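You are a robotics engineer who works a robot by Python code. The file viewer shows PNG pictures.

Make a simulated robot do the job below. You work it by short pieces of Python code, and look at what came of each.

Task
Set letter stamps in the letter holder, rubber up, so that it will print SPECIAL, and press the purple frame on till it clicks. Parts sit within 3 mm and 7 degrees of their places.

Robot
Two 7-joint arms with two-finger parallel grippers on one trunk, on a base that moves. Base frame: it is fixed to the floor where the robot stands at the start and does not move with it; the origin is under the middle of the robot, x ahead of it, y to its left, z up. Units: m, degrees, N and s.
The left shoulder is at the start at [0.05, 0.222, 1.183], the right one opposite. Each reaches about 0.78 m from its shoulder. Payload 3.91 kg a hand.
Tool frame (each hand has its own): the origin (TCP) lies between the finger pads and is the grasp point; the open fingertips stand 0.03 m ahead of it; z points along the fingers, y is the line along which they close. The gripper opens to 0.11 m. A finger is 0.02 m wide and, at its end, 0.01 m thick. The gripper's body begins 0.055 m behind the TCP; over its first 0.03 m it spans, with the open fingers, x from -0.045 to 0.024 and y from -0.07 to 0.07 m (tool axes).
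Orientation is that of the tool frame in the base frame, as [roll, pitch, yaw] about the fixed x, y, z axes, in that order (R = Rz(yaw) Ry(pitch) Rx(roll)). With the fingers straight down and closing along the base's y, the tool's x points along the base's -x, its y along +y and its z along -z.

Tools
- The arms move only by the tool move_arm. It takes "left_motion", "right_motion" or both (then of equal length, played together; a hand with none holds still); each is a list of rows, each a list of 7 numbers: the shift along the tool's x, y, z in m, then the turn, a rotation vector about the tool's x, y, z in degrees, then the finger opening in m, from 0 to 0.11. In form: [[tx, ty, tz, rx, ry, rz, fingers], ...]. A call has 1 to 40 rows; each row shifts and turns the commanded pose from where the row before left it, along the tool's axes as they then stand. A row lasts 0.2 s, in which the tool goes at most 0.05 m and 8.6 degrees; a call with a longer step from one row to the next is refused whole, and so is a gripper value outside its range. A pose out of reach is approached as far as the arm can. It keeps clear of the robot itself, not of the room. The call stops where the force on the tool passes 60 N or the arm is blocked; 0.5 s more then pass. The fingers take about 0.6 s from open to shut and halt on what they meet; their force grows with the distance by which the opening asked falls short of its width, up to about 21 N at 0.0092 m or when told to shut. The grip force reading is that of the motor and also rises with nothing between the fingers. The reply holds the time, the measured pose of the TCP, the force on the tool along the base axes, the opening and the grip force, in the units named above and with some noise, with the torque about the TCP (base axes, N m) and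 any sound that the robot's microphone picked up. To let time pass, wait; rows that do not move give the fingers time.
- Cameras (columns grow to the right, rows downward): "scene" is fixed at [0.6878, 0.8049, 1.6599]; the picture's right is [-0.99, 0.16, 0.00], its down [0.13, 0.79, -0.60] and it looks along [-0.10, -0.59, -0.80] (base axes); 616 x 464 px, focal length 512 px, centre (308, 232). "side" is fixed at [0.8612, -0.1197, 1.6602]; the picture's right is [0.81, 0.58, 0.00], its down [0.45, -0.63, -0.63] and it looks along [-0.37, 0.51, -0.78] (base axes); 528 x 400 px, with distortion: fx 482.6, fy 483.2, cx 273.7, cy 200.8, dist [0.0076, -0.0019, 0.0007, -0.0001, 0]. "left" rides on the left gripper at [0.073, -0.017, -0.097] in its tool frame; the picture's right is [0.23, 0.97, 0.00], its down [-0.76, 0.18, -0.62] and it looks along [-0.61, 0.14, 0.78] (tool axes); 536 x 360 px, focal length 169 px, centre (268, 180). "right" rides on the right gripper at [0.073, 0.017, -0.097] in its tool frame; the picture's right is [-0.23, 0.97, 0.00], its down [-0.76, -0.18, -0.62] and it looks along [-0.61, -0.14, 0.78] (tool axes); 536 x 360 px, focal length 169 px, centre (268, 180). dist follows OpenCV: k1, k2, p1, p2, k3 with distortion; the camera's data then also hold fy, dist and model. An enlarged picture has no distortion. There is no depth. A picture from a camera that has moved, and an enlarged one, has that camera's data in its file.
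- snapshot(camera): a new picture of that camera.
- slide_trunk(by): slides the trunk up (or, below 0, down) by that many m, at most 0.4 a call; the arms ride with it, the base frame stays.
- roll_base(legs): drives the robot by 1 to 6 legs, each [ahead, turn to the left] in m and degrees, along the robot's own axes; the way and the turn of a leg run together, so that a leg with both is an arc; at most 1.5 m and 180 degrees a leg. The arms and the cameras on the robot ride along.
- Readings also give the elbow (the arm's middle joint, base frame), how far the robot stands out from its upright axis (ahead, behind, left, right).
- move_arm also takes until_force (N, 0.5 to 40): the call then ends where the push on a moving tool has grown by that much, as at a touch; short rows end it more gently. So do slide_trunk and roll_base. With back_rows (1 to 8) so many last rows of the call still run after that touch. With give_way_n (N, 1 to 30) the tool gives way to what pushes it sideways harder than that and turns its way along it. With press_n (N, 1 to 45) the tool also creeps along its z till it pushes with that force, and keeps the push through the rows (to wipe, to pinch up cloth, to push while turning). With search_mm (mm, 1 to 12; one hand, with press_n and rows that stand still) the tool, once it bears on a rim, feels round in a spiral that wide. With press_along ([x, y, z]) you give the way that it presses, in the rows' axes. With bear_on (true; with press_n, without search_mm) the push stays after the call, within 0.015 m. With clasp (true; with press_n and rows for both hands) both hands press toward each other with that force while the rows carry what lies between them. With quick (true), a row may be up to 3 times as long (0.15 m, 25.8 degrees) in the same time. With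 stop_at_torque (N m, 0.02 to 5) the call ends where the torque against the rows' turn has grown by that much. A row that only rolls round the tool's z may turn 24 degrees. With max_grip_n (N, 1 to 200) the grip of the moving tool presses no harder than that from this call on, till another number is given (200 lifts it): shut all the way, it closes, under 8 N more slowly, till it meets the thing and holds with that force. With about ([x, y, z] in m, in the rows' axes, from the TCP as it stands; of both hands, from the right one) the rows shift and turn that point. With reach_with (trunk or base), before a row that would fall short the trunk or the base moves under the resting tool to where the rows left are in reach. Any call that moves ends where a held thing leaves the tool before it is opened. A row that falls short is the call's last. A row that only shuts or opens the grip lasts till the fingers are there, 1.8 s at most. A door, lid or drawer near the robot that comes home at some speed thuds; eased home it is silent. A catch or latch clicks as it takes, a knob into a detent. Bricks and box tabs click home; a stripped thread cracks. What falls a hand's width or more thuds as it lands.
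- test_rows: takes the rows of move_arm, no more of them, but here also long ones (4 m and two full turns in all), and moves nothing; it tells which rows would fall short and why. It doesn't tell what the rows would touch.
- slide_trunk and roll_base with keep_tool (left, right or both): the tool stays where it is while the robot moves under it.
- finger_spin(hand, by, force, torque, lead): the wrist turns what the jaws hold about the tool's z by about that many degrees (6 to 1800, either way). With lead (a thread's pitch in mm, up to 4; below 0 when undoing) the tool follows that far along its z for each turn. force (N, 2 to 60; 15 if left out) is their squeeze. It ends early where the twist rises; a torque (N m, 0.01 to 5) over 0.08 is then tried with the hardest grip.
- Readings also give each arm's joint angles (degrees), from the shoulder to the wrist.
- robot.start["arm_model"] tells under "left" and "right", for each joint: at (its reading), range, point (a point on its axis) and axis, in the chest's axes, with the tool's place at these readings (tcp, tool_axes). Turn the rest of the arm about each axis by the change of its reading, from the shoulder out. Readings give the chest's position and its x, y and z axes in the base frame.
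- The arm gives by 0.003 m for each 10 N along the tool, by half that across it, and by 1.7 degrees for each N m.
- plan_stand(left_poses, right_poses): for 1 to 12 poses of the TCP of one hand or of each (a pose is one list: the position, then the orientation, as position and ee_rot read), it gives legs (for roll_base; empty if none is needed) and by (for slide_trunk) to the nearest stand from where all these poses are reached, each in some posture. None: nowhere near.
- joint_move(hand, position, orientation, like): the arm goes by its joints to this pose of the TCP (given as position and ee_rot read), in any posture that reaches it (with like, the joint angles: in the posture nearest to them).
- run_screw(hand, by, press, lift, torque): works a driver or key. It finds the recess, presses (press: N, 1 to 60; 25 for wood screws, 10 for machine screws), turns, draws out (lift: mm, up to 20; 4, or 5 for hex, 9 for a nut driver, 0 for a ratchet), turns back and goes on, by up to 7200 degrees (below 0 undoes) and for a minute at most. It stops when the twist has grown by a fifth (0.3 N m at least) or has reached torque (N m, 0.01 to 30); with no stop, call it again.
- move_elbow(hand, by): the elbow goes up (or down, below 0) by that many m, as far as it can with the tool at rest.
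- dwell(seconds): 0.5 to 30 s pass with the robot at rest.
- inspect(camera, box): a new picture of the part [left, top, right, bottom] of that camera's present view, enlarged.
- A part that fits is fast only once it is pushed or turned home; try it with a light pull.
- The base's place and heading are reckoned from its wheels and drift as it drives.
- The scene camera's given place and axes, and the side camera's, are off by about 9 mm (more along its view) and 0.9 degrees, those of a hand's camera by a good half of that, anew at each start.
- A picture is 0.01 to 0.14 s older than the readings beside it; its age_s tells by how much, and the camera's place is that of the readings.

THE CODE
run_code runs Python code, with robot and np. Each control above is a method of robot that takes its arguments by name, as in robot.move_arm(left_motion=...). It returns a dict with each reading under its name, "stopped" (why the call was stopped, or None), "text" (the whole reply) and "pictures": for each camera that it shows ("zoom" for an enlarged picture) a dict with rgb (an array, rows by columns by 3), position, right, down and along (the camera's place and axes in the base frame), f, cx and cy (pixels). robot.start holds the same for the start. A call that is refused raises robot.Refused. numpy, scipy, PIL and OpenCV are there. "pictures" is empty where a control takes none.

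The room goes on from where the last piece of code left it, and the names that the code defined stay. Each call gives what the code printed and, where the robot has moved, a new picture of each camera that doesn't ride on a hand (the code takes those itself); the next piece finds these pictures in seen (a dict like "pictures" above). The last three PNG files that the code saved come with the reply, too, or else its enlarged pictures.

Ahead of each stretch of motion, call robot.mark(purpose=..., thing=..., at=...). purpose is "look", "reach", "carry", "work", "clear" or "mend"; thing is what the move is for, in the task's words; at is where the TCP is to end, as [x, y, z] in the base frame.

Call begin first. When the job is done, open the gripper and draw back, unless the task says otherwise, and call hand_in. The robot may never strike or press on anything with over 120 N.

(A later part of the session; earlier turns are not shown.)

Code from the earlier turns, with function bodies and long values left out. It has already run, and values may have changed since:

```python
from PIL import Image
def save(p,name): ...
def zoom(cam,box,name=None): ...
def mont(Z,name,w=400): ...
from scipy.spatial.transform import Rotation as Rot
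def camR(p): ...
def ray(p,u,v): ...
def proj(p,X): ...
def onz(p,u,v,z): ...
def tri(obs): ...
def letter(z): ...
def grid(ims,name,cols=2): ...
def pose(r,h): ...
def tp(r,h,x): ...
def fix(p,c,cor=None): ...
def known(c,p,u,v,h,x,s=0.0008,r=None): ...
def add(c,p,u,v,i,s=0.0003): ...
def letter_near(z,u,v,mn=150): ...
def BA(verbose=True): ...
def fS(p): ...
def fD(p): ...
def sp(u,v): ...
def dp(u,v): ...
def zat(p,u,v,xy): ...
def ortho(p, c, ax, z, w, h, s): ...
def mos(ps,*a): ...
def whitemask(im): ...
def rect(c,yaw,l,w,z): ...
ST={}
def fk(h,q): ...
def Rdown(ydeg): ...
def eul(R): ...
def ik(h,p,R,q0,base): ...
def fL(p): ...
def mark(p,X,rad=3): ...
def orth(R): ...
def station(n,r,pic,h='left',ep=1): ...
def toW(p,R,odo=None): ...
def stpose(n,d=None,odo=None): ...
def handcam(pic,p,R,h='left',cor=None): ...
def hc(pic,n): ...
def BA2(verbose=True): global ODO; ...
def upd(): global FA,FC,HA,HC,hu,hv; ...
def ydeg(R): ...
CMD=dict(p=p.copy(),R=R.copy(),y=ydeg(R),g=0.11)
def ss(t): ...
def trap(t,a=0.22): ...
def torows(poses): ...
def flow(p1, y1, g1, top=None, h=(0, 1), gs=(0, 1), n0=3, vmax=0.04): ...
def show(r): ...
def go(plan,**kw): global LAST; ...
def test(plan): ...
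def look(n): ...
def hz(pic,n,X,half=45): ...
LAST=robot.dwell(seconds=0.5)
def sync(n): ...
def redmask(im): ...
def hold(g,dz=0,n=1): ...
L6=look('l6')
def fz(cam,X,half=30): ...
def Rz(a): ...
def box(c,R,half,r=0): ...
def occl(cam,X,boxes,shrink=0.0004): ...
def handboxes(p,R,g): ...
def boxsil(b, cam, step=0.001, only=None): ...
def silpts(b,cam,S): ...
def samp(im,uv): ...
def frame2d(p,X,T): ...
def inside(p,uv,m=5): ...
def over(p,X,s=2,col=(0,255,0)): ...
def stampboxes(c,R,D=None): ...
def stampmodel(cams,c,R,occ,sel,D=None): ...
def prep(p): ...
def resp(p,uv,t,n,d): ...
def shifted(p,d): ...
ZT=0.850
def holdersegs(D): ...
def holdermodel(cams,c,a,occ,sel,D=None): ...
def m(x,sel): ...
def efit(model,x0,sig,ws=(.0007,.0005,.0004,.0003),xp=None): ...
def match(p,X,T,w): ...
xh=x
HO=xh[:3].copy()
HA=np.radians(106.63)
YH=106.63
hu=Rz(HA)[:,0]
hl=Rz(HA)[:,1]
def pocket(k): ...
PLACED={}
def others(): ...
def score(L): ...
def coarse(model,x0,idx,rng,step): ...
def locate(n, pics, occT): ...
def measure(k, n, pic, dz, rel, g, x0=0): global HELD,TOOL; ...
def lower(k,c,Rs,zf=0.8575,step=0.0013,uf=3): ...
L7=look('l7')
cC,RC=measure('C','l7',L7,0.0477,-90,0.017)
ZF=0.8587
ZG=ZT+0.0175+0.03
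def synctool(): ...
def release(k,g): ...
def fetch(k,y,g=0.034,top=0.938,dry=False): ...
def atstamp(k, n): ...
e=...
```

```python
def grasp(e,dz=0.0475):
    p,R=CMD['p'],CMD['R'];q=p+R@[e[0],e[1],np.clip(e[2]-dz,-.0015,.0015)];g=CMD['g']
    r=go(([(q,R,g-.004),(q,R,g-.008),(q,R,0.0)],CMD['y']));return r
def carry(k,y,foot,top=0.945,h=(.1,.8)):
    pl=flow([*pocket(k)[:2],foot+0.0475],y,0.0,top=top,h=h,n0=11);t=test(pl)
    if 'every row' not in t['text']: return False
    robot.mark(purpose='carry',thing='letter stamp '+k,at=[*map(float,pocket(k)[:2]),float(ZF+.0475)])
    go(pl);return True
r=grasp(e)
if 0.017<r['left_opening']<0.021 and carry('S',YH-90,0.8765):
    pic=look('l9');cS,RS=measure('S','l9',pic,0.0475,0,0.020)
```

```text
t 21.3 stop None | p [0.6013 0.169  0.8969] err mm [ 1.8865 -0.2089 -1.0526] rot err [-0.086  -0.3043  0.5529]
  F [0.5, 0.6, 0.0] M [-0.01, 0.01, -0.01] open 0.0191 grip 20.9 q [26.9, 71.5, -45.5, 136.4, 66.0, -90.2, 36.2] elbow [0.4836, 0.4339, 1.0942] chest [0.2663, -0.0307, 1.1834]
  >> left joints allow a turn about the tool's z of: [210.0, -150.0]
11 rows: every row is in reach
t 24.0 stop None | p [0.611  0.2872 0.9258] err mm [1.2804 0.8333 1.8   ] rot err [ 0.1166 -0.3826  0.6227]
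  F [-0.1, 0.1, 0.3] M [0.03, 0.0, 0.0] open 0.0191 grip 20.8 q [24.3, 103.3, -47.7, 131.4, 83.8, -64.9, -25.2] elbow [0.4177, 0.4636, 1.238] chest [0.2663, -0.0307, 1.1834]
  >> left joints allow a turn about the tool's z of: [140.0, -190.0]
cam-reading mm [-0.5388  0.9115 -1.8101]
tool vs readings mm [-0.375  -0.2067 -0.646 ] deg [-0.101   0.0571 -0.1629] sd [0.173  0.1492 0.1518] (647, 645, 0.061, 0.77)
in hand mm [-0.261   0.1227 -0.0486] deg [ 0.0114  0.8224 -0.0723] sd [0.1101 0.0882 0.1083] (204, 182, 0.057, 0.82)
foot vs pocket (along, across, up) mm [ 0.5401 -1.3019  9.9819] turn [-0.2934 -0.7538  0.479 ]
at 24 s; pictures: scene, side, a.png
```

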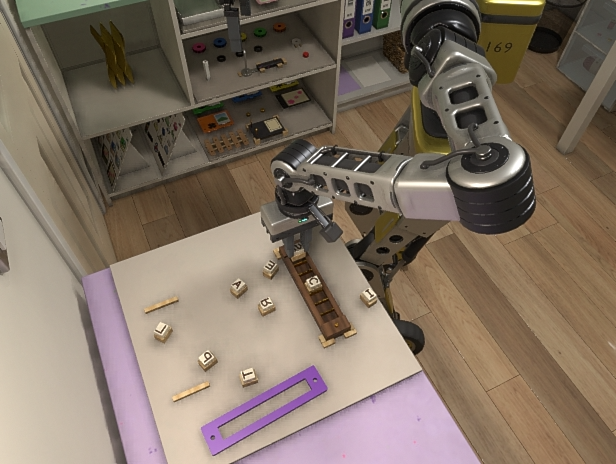

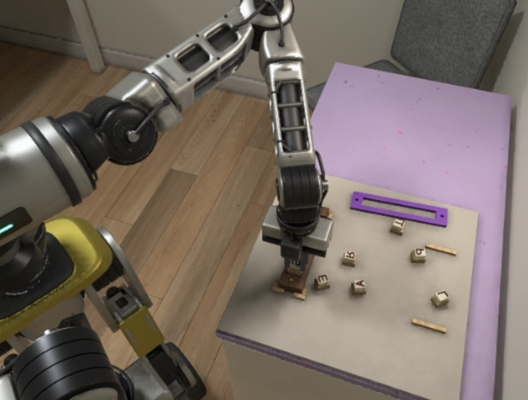

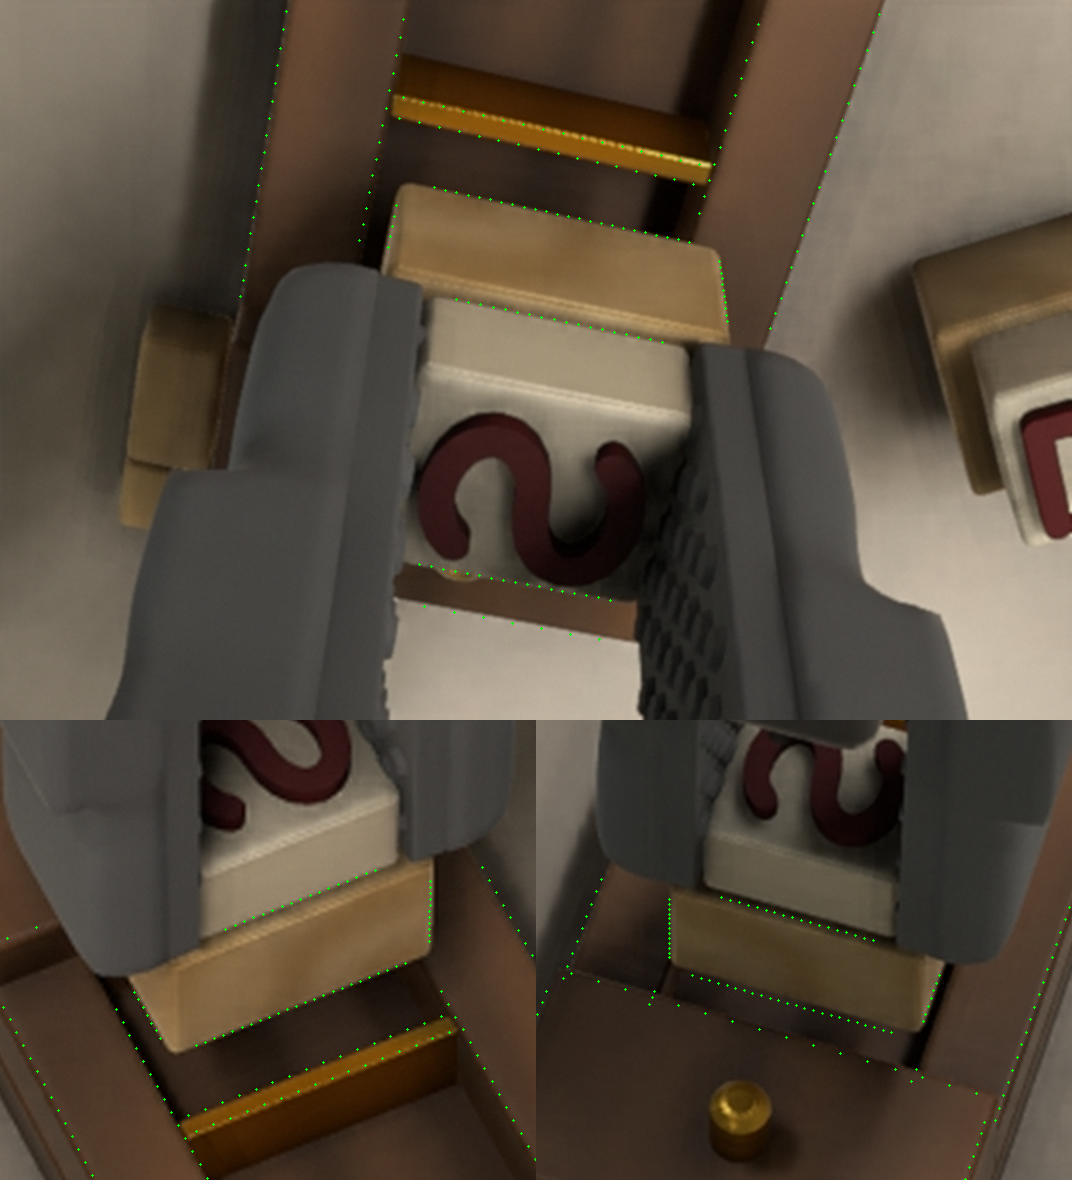

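```python
def lower(k,c,Rs,zf=0.8573,uf=3):
    synctool();p,R=TOOL;y=CMD['y']
    dy=(YH-90-np.degrees(np.arctan2(Rs[1,0],Rs[0,0]))+90)%180-90
    d=pocket(k)-c;d[2]=0;dz=c[2]-zf;R1=Rz(np.radians(dy))@R
    n=int(np.ceil((dz-.0042)/.0018));zs=[.0006]+list(.0006+(dz-.0042)*np.arange(1,n+1)/n)+[dz-.0024,dz-.0012,dz]
    r=go(([(p+d-[0,0,z],R1,CMD['g']) for z in zs],y+dy),until_force=uf);print(len(zs),'rows; tcp sank mm',(toW(*pose(r,'left'))[0]-p)*1000);return r
def seated(k,n,rel=0,g=.020):
    # pose of the tool from the holder, and of the stamp's foot from the grip measured before
    global TOOL
    pic=look(n);p,R=stpose(n);c=hc(pic,n);pics=[hz(pic,n,p+R@[0,0,.0395])]
    for s in np.arange(-.088,.089,.022):
        X=HO+hu*s;uv=proj(c,X)[0]
        if 0<uv[0]<536 and 0<uv[1]<200 and not any(inside(z,proj(hc(z,n),X),40)[0] for z in pics): pics.append(hz(pic,n,X,55))
    def occT(p,R):
        B=stampboxes(p+R@HELD[0],R@HELD[1])
        for b in B: b['s']=-.0012
        return handboxes(p,R,g)+others()+B
    p,R,Ls=locate(n,pics,occT);TOOL=(p,R);c=p+R@HELD[0];e=Rz(HA).T@(c-pocket(k));print('foot vs pocket mm',e*1000)
    cam=handcam(pics[0],p,R);X=stampmodel([cam],c,R@HELD[1],handboxes(p,R,g)+others(),None)[0][0][1]
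    grid([over(cam,np.concatenate([Ls[0][1],X]),1),fz('scene',pocket(k))['rgb'],fz('side',pocket(k),28)['rgb']],'a.png',3);return e
r=lower('S',cS,RS);e=seated('S','l10')
```

```text
t 26.3 stop stopped in row 9 (left hand): the force on the tool changed by as much as was asked; the commanded pose now lies on the row's line, as far along as the tool got | p [0.6096 0.2849 0.9137] err mm [ 0.3206 -1.6522  8.9503] rot err [0.0644 0.0271 0.1954]
  F [0.5, -0.2, 0.1] M [0.02, 0.02, -0.01] open 0.0191 grip 20.9 q [23.2, 102.0, -48.5, 131.2, 81.4, -64.0, -24.5] elbow [0.4187, 0.464, 1.2298] chest [0.2663, -0.0307, 1.1834]
  >> left joints allow a turn about the tool's z of: [140.0, -190.0]
  >> stopped in row 9 (left hand): the force on the tool changed by as much as was asked; the commanded pose now lies on the row's line, as far along as the tool got
13 rows; tcp sank mm [ -0.7723  -2.5422 -10.549 ]
cam-reading mm [ 0.1857  1.3507 -0.7798]
tool vs readings mm [-0.739   0.5301 -0.0777] deg [-0.0673  0.0636 -0.1322] sd [0.1476 0.1267 0.182 ] (578, 576, 0.056, 0.76)
foot vs pocket mm [-0.3454  0.4413 -1.0346]
at 26 s; pictures: scene, side, a.png
```

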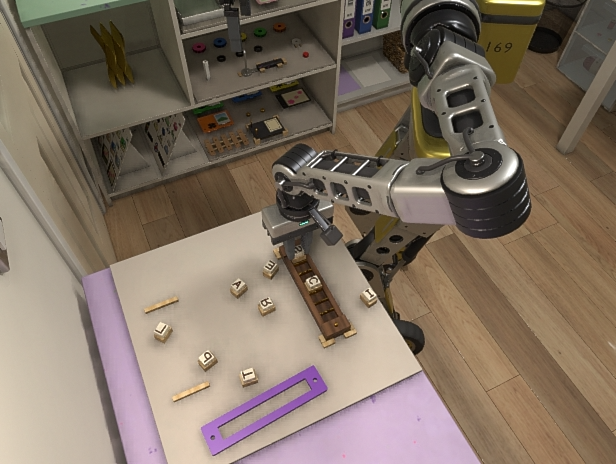

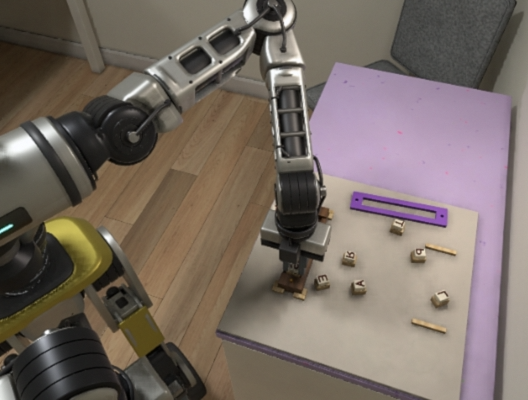

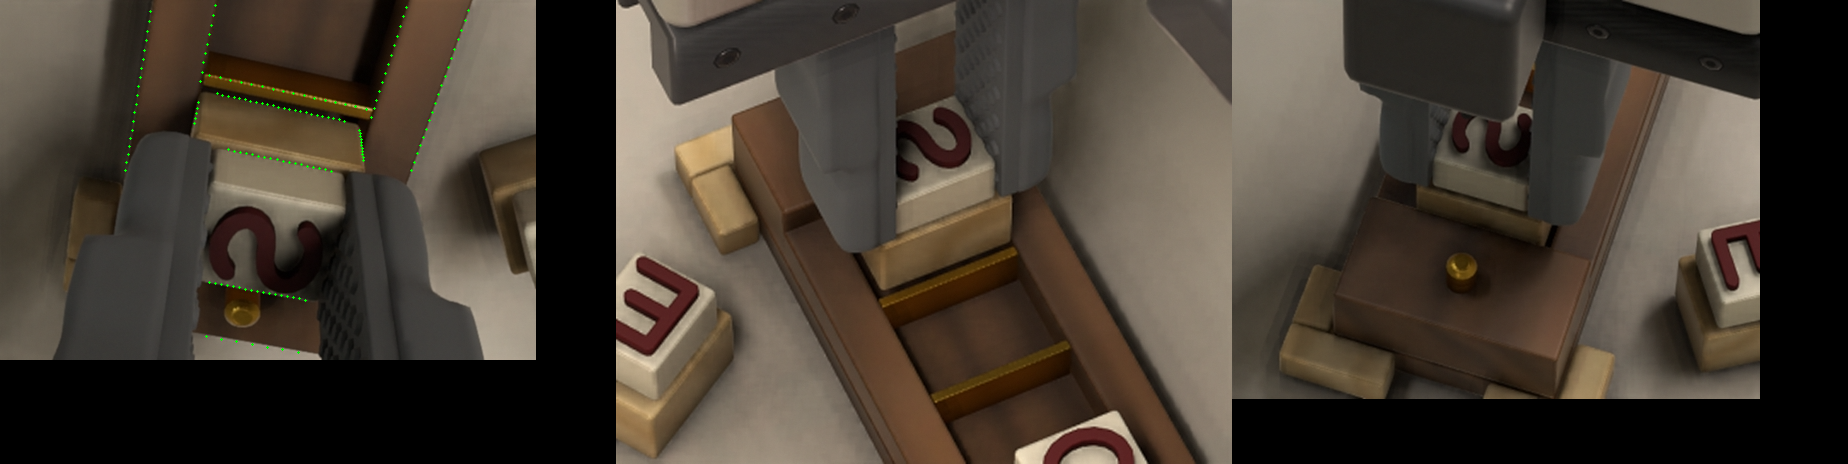

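```python
pic=look('l10');cS,RS=measure('S','l10',pic,0.0475,0,0.020)
```

```text
cam-reading mm [ 0.1857  1.3507 -0.7798]
tool vs readings mm [-0.7373  0.5307 -0.0676] deg [-0.0683  0.0632 -0.1296] sd [0.1476 0.1268 0.1814] (578, 576, 0.058, 0.76)
in hand mm [-0.2807 -0.0339 -0.155 ] deg [-0.0341  0.852  -0.0083] sd [0.1201 0.0941 0.1084] (176, 170, 0.061, 0.72)
foot vs pocket (along, across, up) mm [-0.3657  0.5965 -0.919 ] turn [-0.3383 -0.774  -0.0031]
at 26 s; pictures: a.png
```

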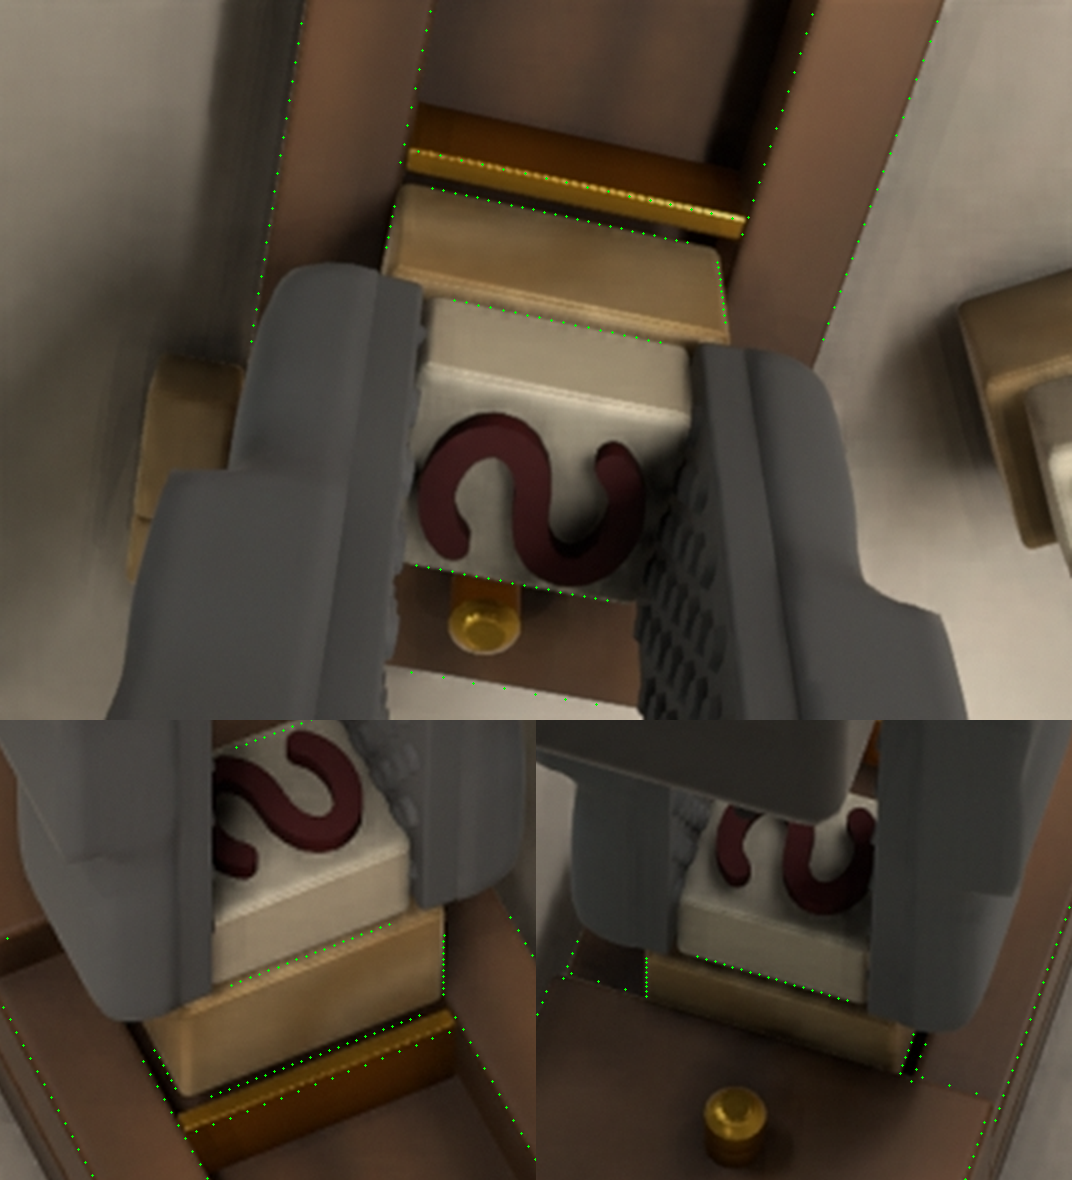

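```python
def lower(k,c,Rs,zf=0.8573,uf=3,z0=.0006):
    synctool();p,R=TOOL;y=CMD['y']
    dy=(YH-90-np.degrees(np.arctan2(Rs[1,0],Rs[0,0]))+90)%180-90
    d=pocket(k)-c;d[2]=0;dz=c[2]-zf;R1=Rz(np.radians(dy))@R
    n=int(np.ceil((dz-.0036-z0)/.0018));zs=[z0]+list(z0+(dz-.0036-z0)*np.arange(1,n+1)/n)+[dz-.0024,dz-.0012,dz]
    r=go(([(p+d-[0,0,z],R1,CMD['g']) for z in zs],y+dy),until_force=uf);print(len(zs),'rows; tcp sank mm',(toW(*pose(r,'left'))[0]-p)*1000);return r
r=lower('S',cS,RS,zf=0.8567,z0=-.0003);e=seated('S','l11')
```

```text
t 28.6 stop stopped in row 8 (left hand): the force on the tool changed by as much as was asked; the commanded pose now lies on the row's line, as far along as the tool got | p [0.6104 0.2862 0.9054] err mm [ 0.9814 -0.4315  1.3559] rot err [0.0734 0.0263 0.1311]
  F [-0.1, 0.3, 0.0] M [0.04, 0.01, -0.05] open 0.0191 grip 20.8 q [22.5, 101.2, -49.3, 130.5, 80.1, -63.2, -24.3] elbow [0.4233, 0.464, 1.2277] chest [0.2662, -0.0307, 1.1834]
  >> left joints allow a turn about the tool's z of: [140.0, -190.0]
  >> stopped in row 8 (left hand): the force on the tool changed by as much as was asked; the commanded pose now lies on the row's line, as far along as the tool got
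8 rows; tcp sank mm [ 1.4482  0.0896 -7.8425]
cam-reading mm [-0.3727  0.583  -0.3912]
tool vs readings mm [-1.177   0.65   -0.3444] deg [-0.0083  0.0611 -0.1476] sd [0.1266 0.1101 0.1804] (538, 535, 0.037, 0.79)
foot vs pocket mm [ 0.6768  0.2223 -9.3021]
at 29 s; pictures: scene, side, a.png
```

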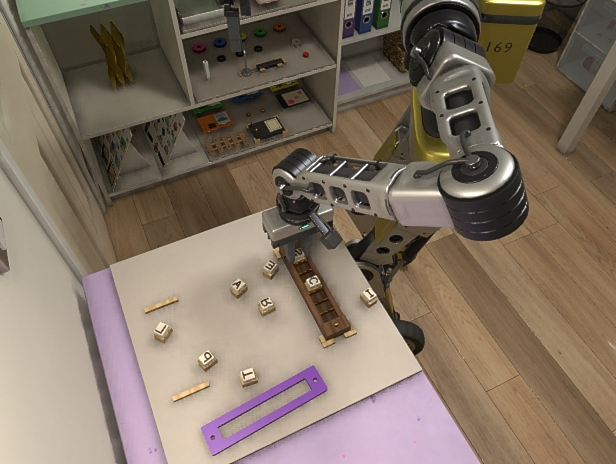

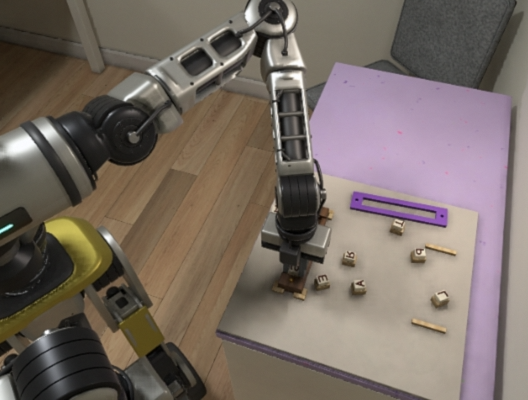

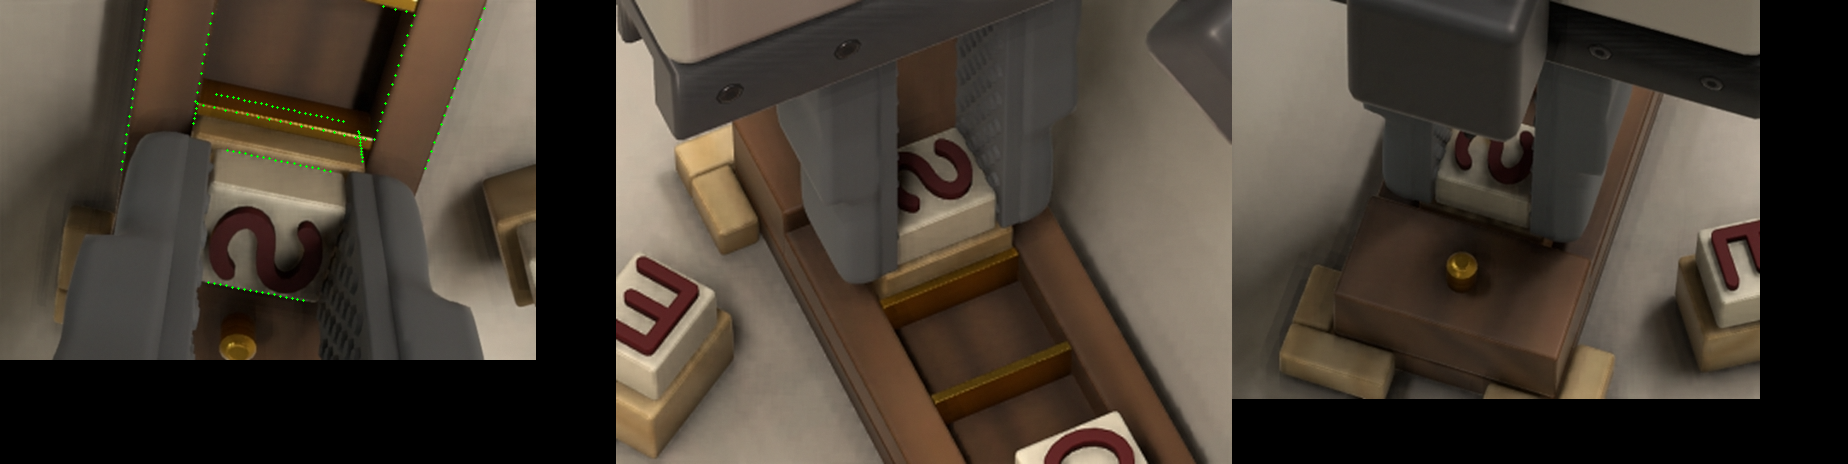

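```python
ZF=0.8582
release('S',0.031)
if fetch('P',33.4): e=atstamp('P','l12')
```

```text
t 29.8 stop None | p [0.6094 0.2869 0.921 ] err mm [ 0.3659 -0.2365  0.14  ] rot err [-0.0158 -0.0059  0.0288]
  F [0.1, -0.4, -0.8] M [-0.02, 0.06, 0.0] open 0.0309 grip 0.1 q [23.7, 103.1, -48.0, 131.4, 83.0, -64.2, -25.3] elbow [0.4173, 0.4622, 1.2385] chest [0.2661, -0.0308, 1.1834]
  >> left joints allow a turn about the tool's z of: [140.0, -190.0]
11 rows: every row is in reach
t 32.3 stop None | p [0.7837 0.458  0.8977] err mm [ 1.4486 -1.3193  0.2   ] rot err [-0.1385  0.0286 -0.1474]
  F [-0.5, -0.5, -0.8] M [-0.03, 0.03, -0.01] open 0.0332 grip 0.1 q [36.1, 72.1, -34.6, 65.2, 76.0, -86.7, -57.9] elbow [0.4967, 0.4309, 1.1115] chest [0.2663, -0.0307, 1.1834]
  >> left joints allow a turn about the tool's z of: [110.0, -230.0]
cam-reading mm [ 0.4163 -0.0231  0.3417]
stamp in tool mm [ 0.9582  0.0505 47.703 ] turn 0.03816304569133422 (169, 162, 0.062, 0.78)
at 32 s; pictures: scene, side, a.png
```

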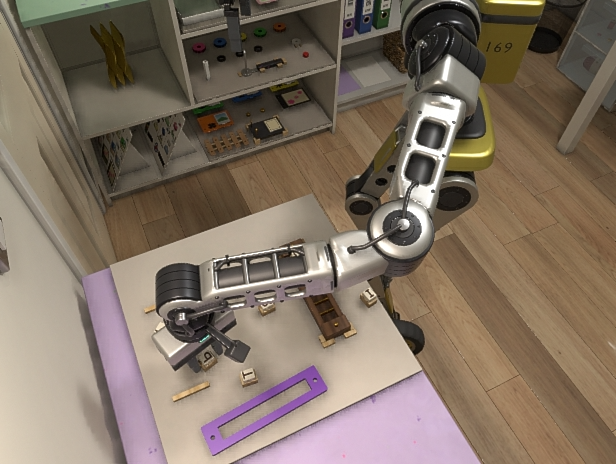

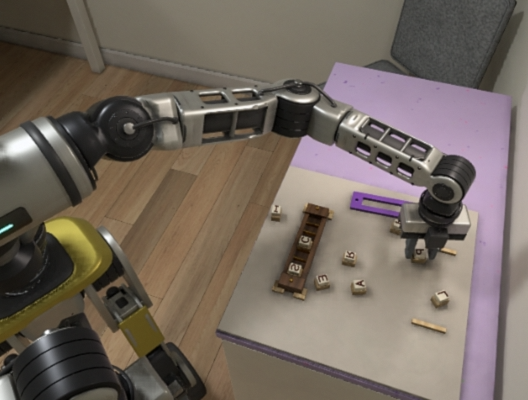

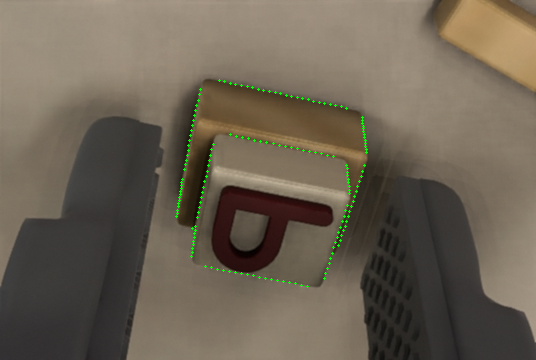

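```python
def flow2(p1,y1,g1,top,a=1.0,b=3.2,up=4,dn=5,n0=10,gs=(0.05,.5),vmax=.04):
    p0,y0,g0=CMD['p'],CMD['y'],CMD['g'];p1=np.array(p1,float);tilt=Rot.from_matrix(Rdown(y0).T@CMD['R']).as_rotvec()
    for n in range(n0,41):
        ps=[]
        for i in range(1,n+1):
            u=(i-a)/(n-b-a);s=float(trap(u,.3));sr=float(trap(u,min(.3,2/(n-a-b))));q=p0+(p1-p0)*s;t=i/n
            q[2]=p0[2]+(top-p0[2])*ss(i/up)+(p1[2]-top)*ss((i-n+dn)/dn)
            ps.append((q,Rdown(y0+(y1-y0)*sr)@Rot.from_rotvec(tilt*(1-t)).as_matrix(),g0+(g1-g0)*float(np.clip((t-gs[0])/(gs[1]-gs[0]),0,1))))
        rw=np.array(torows(ps))
        if np.linalg.norm(rw[:,:3],axis=1).max()<=vmax and np.linalg.norm(rw[:,3:6],axis=1).max()<=8.55: return ps,y1
    raise Exception('too long')
def carry(k,y,foot,top=0.946):
    pl=flow2([*pocket(k)[:2],foot+0.0475],y,0.0,top,a=1.5);t=test(pl)
    if 'every row' not in t['text']: return False
    robot.mark(purpose='carry',thing='letter stamp '+k,at=[*map(float,pocket(k)[:2]),float(ZF+.0475)])
    go(pl);return True
def fetch(k,y,g=0.034,top=0.936):
    pl=flow2([*ST[k][:2],ZG],y,g,top,a=0,b=2.8,up=2);t=test(pl)
    if 'every row' not in t['text']: return False
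    robot.mark(purpose='reach',thing='letter stamp '+k,at=[*map(float,ST[k][:2]),float(ZG)])
    go(pl);return True
r=grasp(e)
if 0.017<r['left_opening']<0.021 and carry('P',YH+90,0.8705):
    pic=look('l13');c_,R_=measure('P','l13',pic,0.0475,180,0.020)
```

```text
t 33.3 stop None | p [0.7845 0.4596 0.8977] err mm [ 2.6436 -0.5513  0.403 ] rot err [-0.1385  0.0286 -0.1474]
  F [0.7, -0.6, 0.3] M [0.02, -0.01, 0.01] open 0.0194 grip 21.0 q [36.2, 72.1, -34.6, 64.9, 76.0, -86.7, -58.2] elbow [0.4959, 0.4341, 1.1088] chest [0.2662, -0.0307, 1.1834]
  >> left joints allow a turn about the tool's z of: [110.0, -230.0]
26 rows: every row is in reach
t 38.8 stop None | p [0.6024 0.3075 0.9184] err mm [-1.0008  0.0059  0.4   ] rot err [-0.1631 -0.1529 -0.0772]
  F [-0.2, 0.6, 0.6] M [0.03, 0.04, 0.03] open 0.0194 grip 21.0 q [19.5, 109.1, -48.0, 130.4, 86.7, -57.5, 149.7] elbow [0.4106, 0.458, 1.2613] chest [0.2675, -0.0304, 1.1808]
  >> left joints allow a turn about the tool's z of: [320.0, -20.0]
cam-reading mm [ 1.4842  0.1651 -1.031 ]
tool vs readings mm [-0.3762  1.5539 -0.131 ] deg [-0.0338 -0.0069 -0.0262] sd [0.1598 0.1595 0.2129] (238, 212, 0.063, 0.74)
in hand mm [-0.9039  0.0677  0.1776] deg [-0.0139 -0.0778 -0.0464] sd [0.1535 0.1012 0.1695] (164, 126, 0.08, 0.72)
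foot vs pocket (along, across, up) mm [2.4392 0.1462 3.2549] turn [-0.0568  0.1814 -0.0884]
at 39 s; pictures: scene, side, a.png
```

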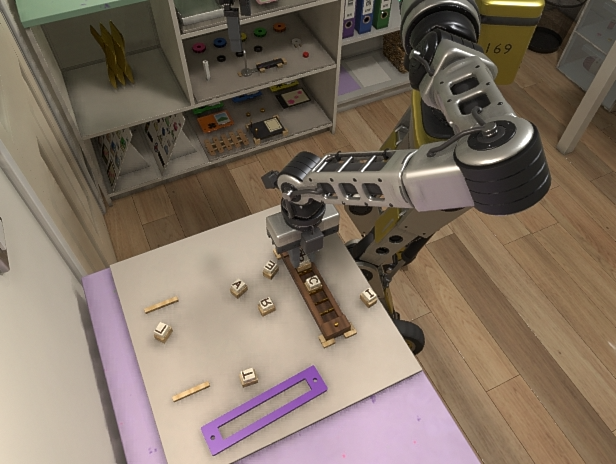

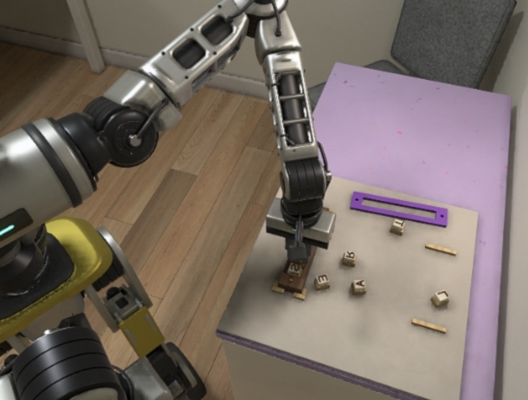

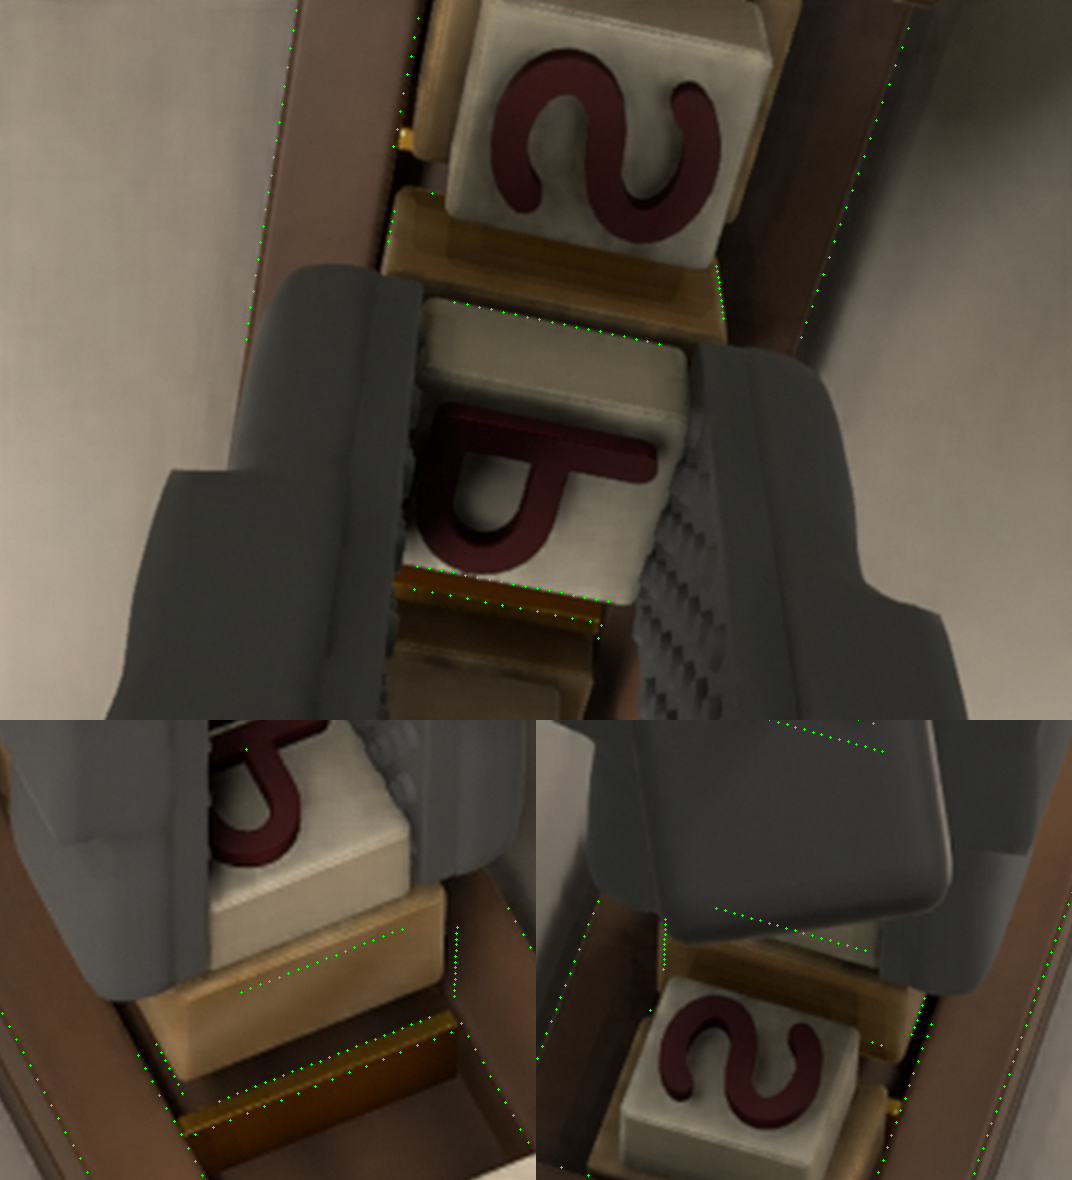

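```python
def occl(cam,X,boxes,shrink=0.0004):
    o=np.zeros(len(X),bool)
    for b in boxes:
        a=(cam-b['c'])@b['R'];d=(X-cam)@b['R'];d=np.where(abs(d)<1e-9,1e-9,d);h=b['h']-b.get('s',shrink)
        if (abs(a)<h).all(): continue
        t1=(-h-a)/d;t2=(h-a)/d;tn=np.minimum(t1,t2).max(1);tf=np.maximum(t1,t2).min(1)
        o|=(tn<tf)&(tn<1)&(tf>0)
    return o
_hb=handboxes
def handboxes(p,R,g): return _hb(p,R,g)+[box(p+R@[.083,-.019,-.108],R,[.024,.024,.026])]
def holderboxes():
    R=Rz(HA);B=[box(HO+hu*sg*.088,R,[.012,.023,.0063]) for sg in(-1,1)]+[box(HO+hl*sg*.0183-[0,0,.008],R,[.08,.0046,.008]) for sg in(-1,1)]
    B+=[box(HO+hu*(i-2.5)*.022-[0,0,.008],R,[.0009,.014,.008]) for i in range(6)]
    for b in B: b['s']=-.0003
    return B
def others(skip=None):
    B=[]
    for k,(c,R) in PLACED.items():
        if k!=skip: B+=stampboxes(c,R)+[box(c+R@[0,0,.027],R,[.0085,.007,.001])]
    for b in B: b['s']=-.0003
    return B
def refit(k,p,R,g):
    c0=np.r_[pocket(k)[:2],ZF];cams=[fS(fz('scene',c0+[0,0,.02])),fD(fz('side',c0+[0,0,.02],28))];occ=handboxes(p,R,g)+others(k)+holderboxes()
    def m(x,sel): return stampmodel(cams,x[:3],Rz(x[3]),occ,sel)
    x0=np.r_[c0,HA-np.pi/2]
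    if sum(len(l[1]) for l in m(x0,None)[0])<40: print(k,'hidden');return []
    x=coarse(m,x0,[0,1],[.0009,.0009],.0003);x,sd,q,Ls=efit(m,x,[.0007,.0007,.0004,.02],ws=(.0004,.0003,.0003),xp=x0)
    PLACED[k]=(x[:3],Rz(x[3]));print(k,'seat mm',Rz(HA).T@(x[:3]-pocket(k))*1000,'turn',round(np.degrees(x[3]-x0[3]),2),q);return Ls
def measure(k,n,rel,g=.020,dz=.0475,held=None):
    global TOOL,HELD
    pic=look(n);pk=pocket(k);p0,R0=stpose(n);c=hc(pic,n);pics=[hz(pic,n,p0+R0@[0,0,dz-.008])]
    for X in [HO+hu*s for s in np.arange(-.088,.089,.022)]:
        uv=proj(c,X)[0]
        if 0<uv[0]<536 and 0<uv[1]<200 and not any(inside(z,proj(hc(z,n),X),40)[0] for z in pics): pics.append(hz(pic,n,X,55))
    fx=[fS(fz('scene',pk)),fD(fz('side',pk,28))]
    for z in pics+fx: prep(z)
    def tl(x): return p0+x[:3],Rot.from_rotvec(x[3:6]).as_matrix()@R0
    def sp(x):
        p,R=tl(x);return p+R@(np.array([0,0,dz])+x[6:9]),Rot.from_rotvec(R@x[9:12]).as_matrix()@R@Rdown(0).T@Rz(np.radians(rel))
    hb=holderboxes();loose=[q for q in ST if q not in PLACED and q!=k]
    def mh(x,sel): p,R=tl(x);return stampmodel([handcam(pics[0],p,R)],*sp(x),handboxes(p,R,g)+others()+hb,sel)
    def m(x,sel):
        p,R=tl(x);cams=[handcam(z,p,R) for z in pics];new=sel is None;sel={} if new else sel;L=[];H=B=[]
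        if new:
            H=handboxes(p,R,g);B=stampboxes(*sp(x))
            for b in B: b['s']=-.001
        l,sel['held']=stampmodel(cams[:1]+fx,*sp(x),H+others()+hb if new else None,sel.get('held'));L+=l
        l,sel['h']=holdermodel(cams,HO,HA,H+others()+B if new else None,sel.get('h'));L+=l
        for q in PLACED:
            l,sel[q]=stampmodel(cams,*PLACED[q],H+others(q)+B+hb if new else None,sel.get(q));L+=l
        return L,sel
    x=np.zeros(12)
    if held is None: x=coarse(mh,x,[6,7],[.0021,.0006],.0003)
    else: x[6:]=held
    xp=np.r_[np.zeros(6),np.zeros(6) if held is None else held]
    x=coarse(m,x,[0,1],[.002,.002],.0004);x=coarse(m,x,[0,1,2],[.0004,.0004,.0008],.0004)
    x,sd,q,Ls=efit(m,x,[.001]*3+[.002]*3+[.002,.0004,.0005,.005,.012,.005],ws=(.0005,.0004,.0003,.0003),xp=xp)
    p,R=tl(x);TOOL=(p,R);c,Rs=sp(x);HELD=x[6:].copy();e=Rz(HA).T@(c-pk)
    print('tool vs readings mm',x[:3]*1000,'deg',np.degrees(x[3:6]),'| in hand mm',x[6:9]*1000,'deg',np.degrees(x[9:]),q)
    print('foot vs pocket (along, across, up) mm',e*1000,'turn',Rot.from_matrix(Rz(HA).T@Rs@Rz(HA-np.pi/2).T@Rz(HA)).as_rotvec(degrees=True))
    ims=[]
    for f in [handcam(pics[0],p,R)]+fx:
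        X=[l[1] for l in Ls if l[0]['rgb'] is f['rgb']]
        if len(ims): X+=[l[1] for l in holdermodel([f],HO,HA,handboxes(p,R,g)+others()+stampboxes(c,Rs),None)[0]]
        im=over(f,np.concatenate(X) if X else np.zeros((1,3)),2);W,H=im.size;ims.append(im.crop((W//2-250,H//2-330,W//2+250,H//2+270)))
    grid(ims,'a.png',3);return c,Rs
for k in 'SC': refit(k,*stpose('l13'),.02)
c_,R_=measure('P','l13',180)
```

```text
S hidden
C seat mm [-0.2953  0.5743 -8.4991] turn 0.33 (118, 115, 0.046, 0.89)
cam-reading mm [ 1.4842  0.1651 -1.031 ]
tool vs readings mm [ 0.4046 -0.3157  0.6069] deg [0.0224 0.0136 0.0535] | in hand mm [-0.6662  0.1267 -0.4214] deg [ 0.006  -0.3653 -0.019 ] (637, 605, 0.083, 0.69)
foot vs pocket (along, across, up) mm [ 0.2384 -0.0029  4.5932] turn [-0.0733 -0.1659 -0.0359]
at 39 s; pictures: a.png
```

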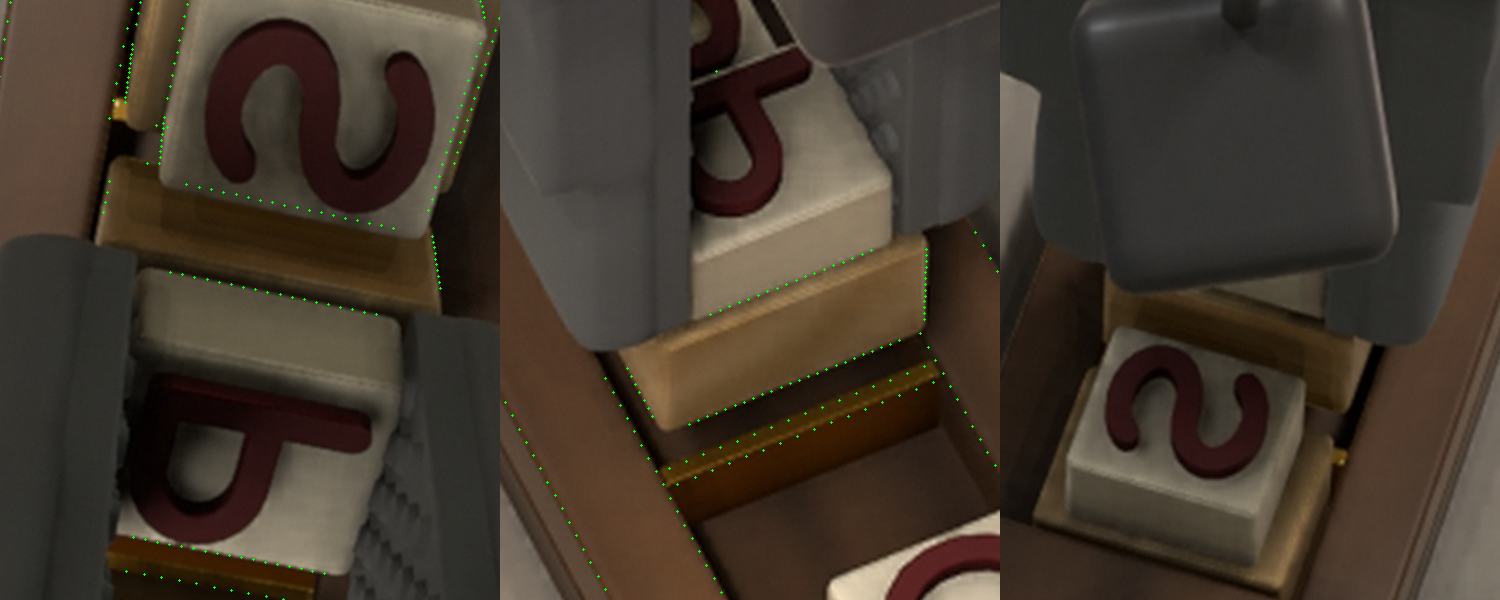

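```python
def handboxes(p,R,g): return _hb(p,R,g)+[box(p+R@[.078,-.016,-.104],R,[.017,.016,.019])]
refit('S',*stpose('l13'),.02)
c_,R_=measure('P','l13',180)
```

```text
S seat mm [-0.1219  0.3059 -8.5672] turn -0.16 (73, 70, 0.055, 0.91)
cam-reading mm [ 1.4842  0.1651 -1.031 ]
tool vs readings mm [ 0.2031 -0.3029  0.1767] deg [ 0.0643  0.0238 -0.0394] | in hand mm [-0.4613  0.0083 -0.679 ] deg [ 0.0075 -0.2611 -0.029 ] (639, 603, 0.063, 0.79)
foot vs pocket (along, across, up) mm [0.1394 0.0663 4.4217] turn [-0.077  -0.1047 -0.1189]
at 39 s; pictures: a.png
```

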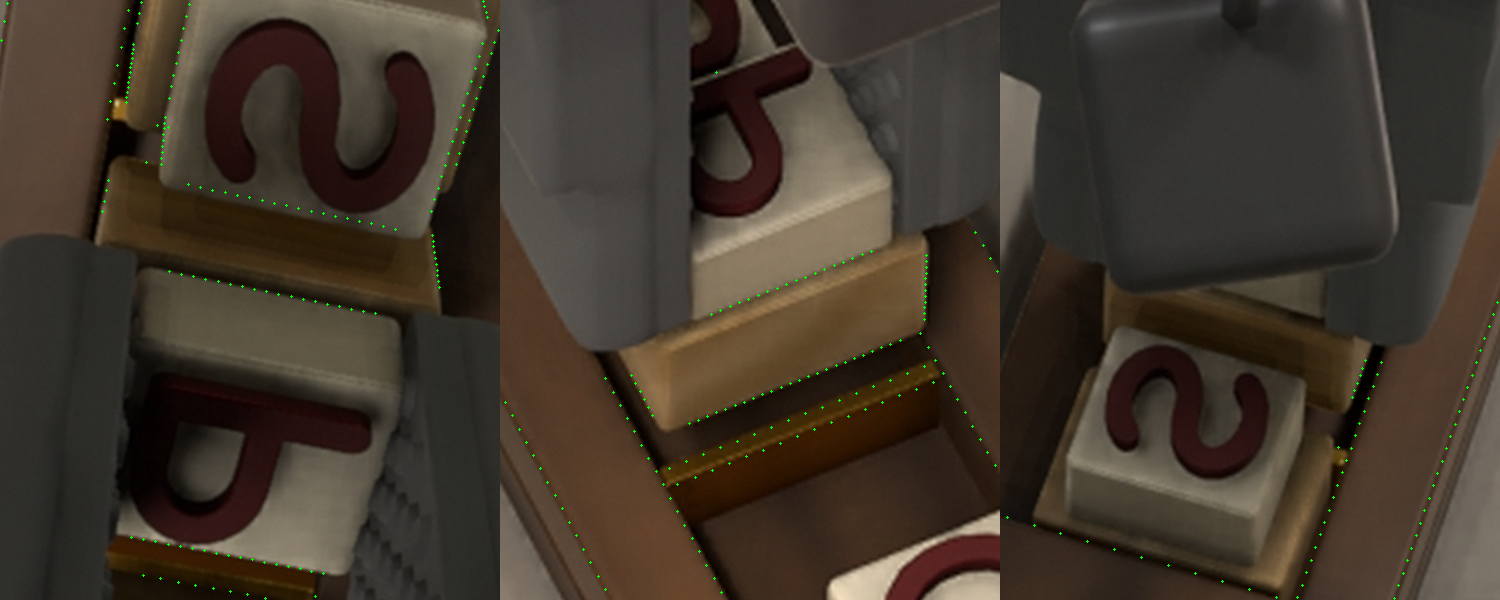

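```python
r=lower('P',c_,R_,zf=0.8568);c_,R_=measure('P','l14',180,held=HELD)
```

```text
t 41.6 stop stopped in row 10 (left hand): the force on the tool changed by as much as was asked; the commanded pose now lies on the row's line, as far along as the tool got | p [0.6036 0.3068 0.9066] err mm [ 0.1466 -0.3678  2.978 ] rot err [-0.1006 -0.1661 -0.1476]
  F [0.7, 0.7, 1.4] M [0.02, -0.02, -0.02] open 0.0194 grip 20.7 q [18.3, 107.3, -48.9, 129.7, 84.1, -56.6, 150.8] elbow [0.4138, 0.4605, 1.2573] chest [0.2673, -0.0305, 1.1808]
  >> left joints allow a turn about the tool's z of: [320.0, -20.0]
  >> stopped in row 10 (left hand): the force on the tool changed by as much as was asked; the commanded pose now lies on the row's line, as far along as the tool got
10 rows; tcp sank mm [  0.25    -0.4824 -11.4612]
cam-reading mm [-0.9299 -0.0357 -0.2542]
tool vs readings mm [ 0.0363 -0.0797 -0.9316] deg [ 0.0871  0.0285 -0.0279] | in hand mm [-0.7528  0.0617 -0.3078] deg [ 0.0035 -0.2702 -0.043 ] (543, 523, 0.067, 0.7)
foot vs pocket (along, across, up) mm [-0.11    0.4482 -8.4708] turn [-0.0806 -0.0674 -0.1477]
at 42 s; pictures: scene, side, a.png
```

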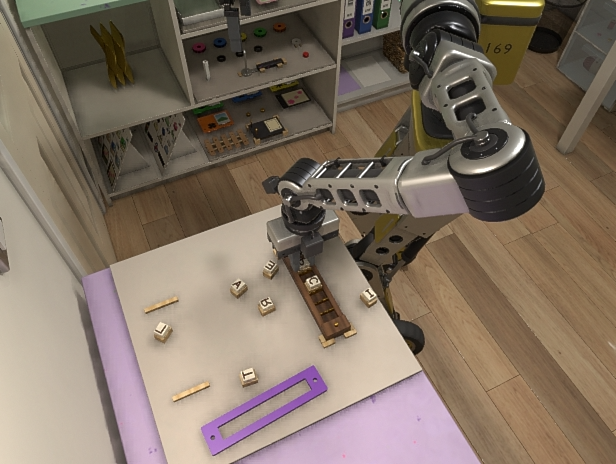

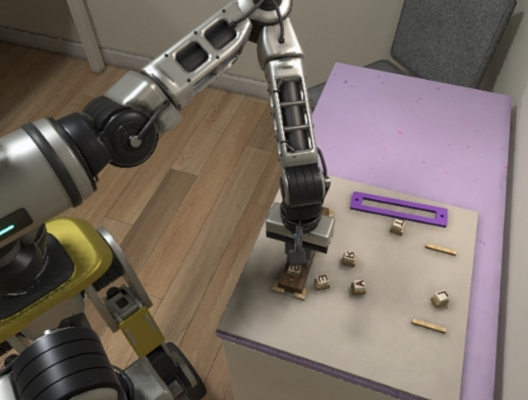

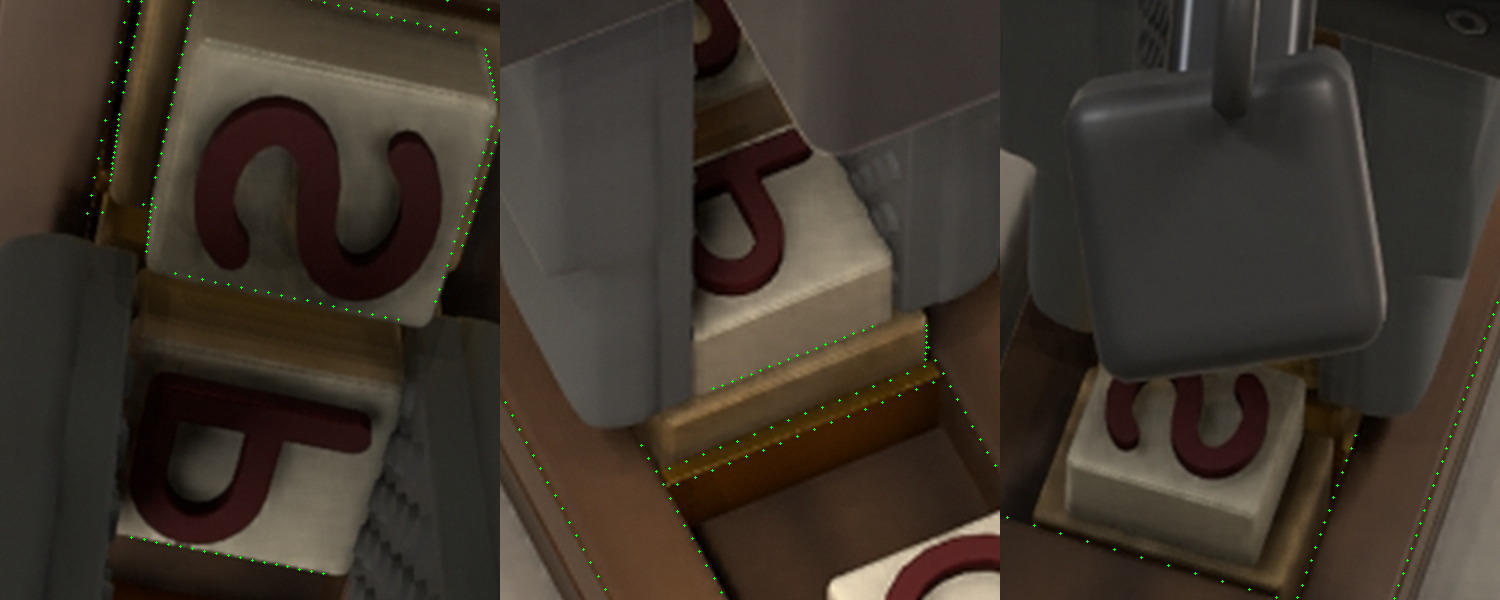

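```python
release('P',0.030)
if fetch('E',49.1,g=0.030):
    e=atstamp('E','l15')
    for k in PLACED: refit(k,*stpose('l15'),.03)
```

```text
t 43.0 stop None | p [0.6029 0.3079 0.9215] err mm [-0.2645  1.199  -0.0413] rot err [-0.0586 -0.1455  0.0143]
  F [-0.9, 0.3, -0.2] M [-0.01, 0.0, -0.02] open 0.0298 grip 0.0 q [19.7, 109.5, -47.7, 130.6, 87.3, -57.7, 149.4] elbow [0.4089, 0.4562, 1.265] chest [0.2673, -0.0306, 1.1808]
  >> left joints allow a turn about the tool's z of: [320.0, -20.0]
23 rows: every row is in reach
t 48.0 stop None | p [0.6631 0.3007 0.8972] err mm [ 1.703  -0.3299 -0.3   ] rot err [-0.1513  0.1307  0.1527]
  F [0.4, 0.4, 0.2] M [-0.02, 0.02, -0.04] open 0.0298 grip 0.2 q [16.1, 92.2, -36.8, 117.6, 82.3, -70.8, -0.1] elbow [0.4407, 0.4643, 1.1851] chest [0.2674, -0.0305, 1.1808]
  >> left joints allow a turn about the tool's z of: [170.0, -170.0]
cam-reading mm [-0.6483  1.1674 -1.3537]
stamp in tool mm [ 0.0108 -0.8249 46.5108] turn -0.4431305004792989 (146, 143, 0.081, 0.78)
C seat mm [-0.2717  0.576  -8.5095] turn 0.24 (118, 116, 0.046, 0.89)
S seat mm [ 0.2836  0.4384 -8.6111] turn 0.23 (89, 86, 0.042, 0.83)
P seat mm [-0.1758  0.3804 -8.5316] turn 0.14 (119, 102, 0.041, 0.85)
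at 48 s; pictures: scene, side, a.png
```

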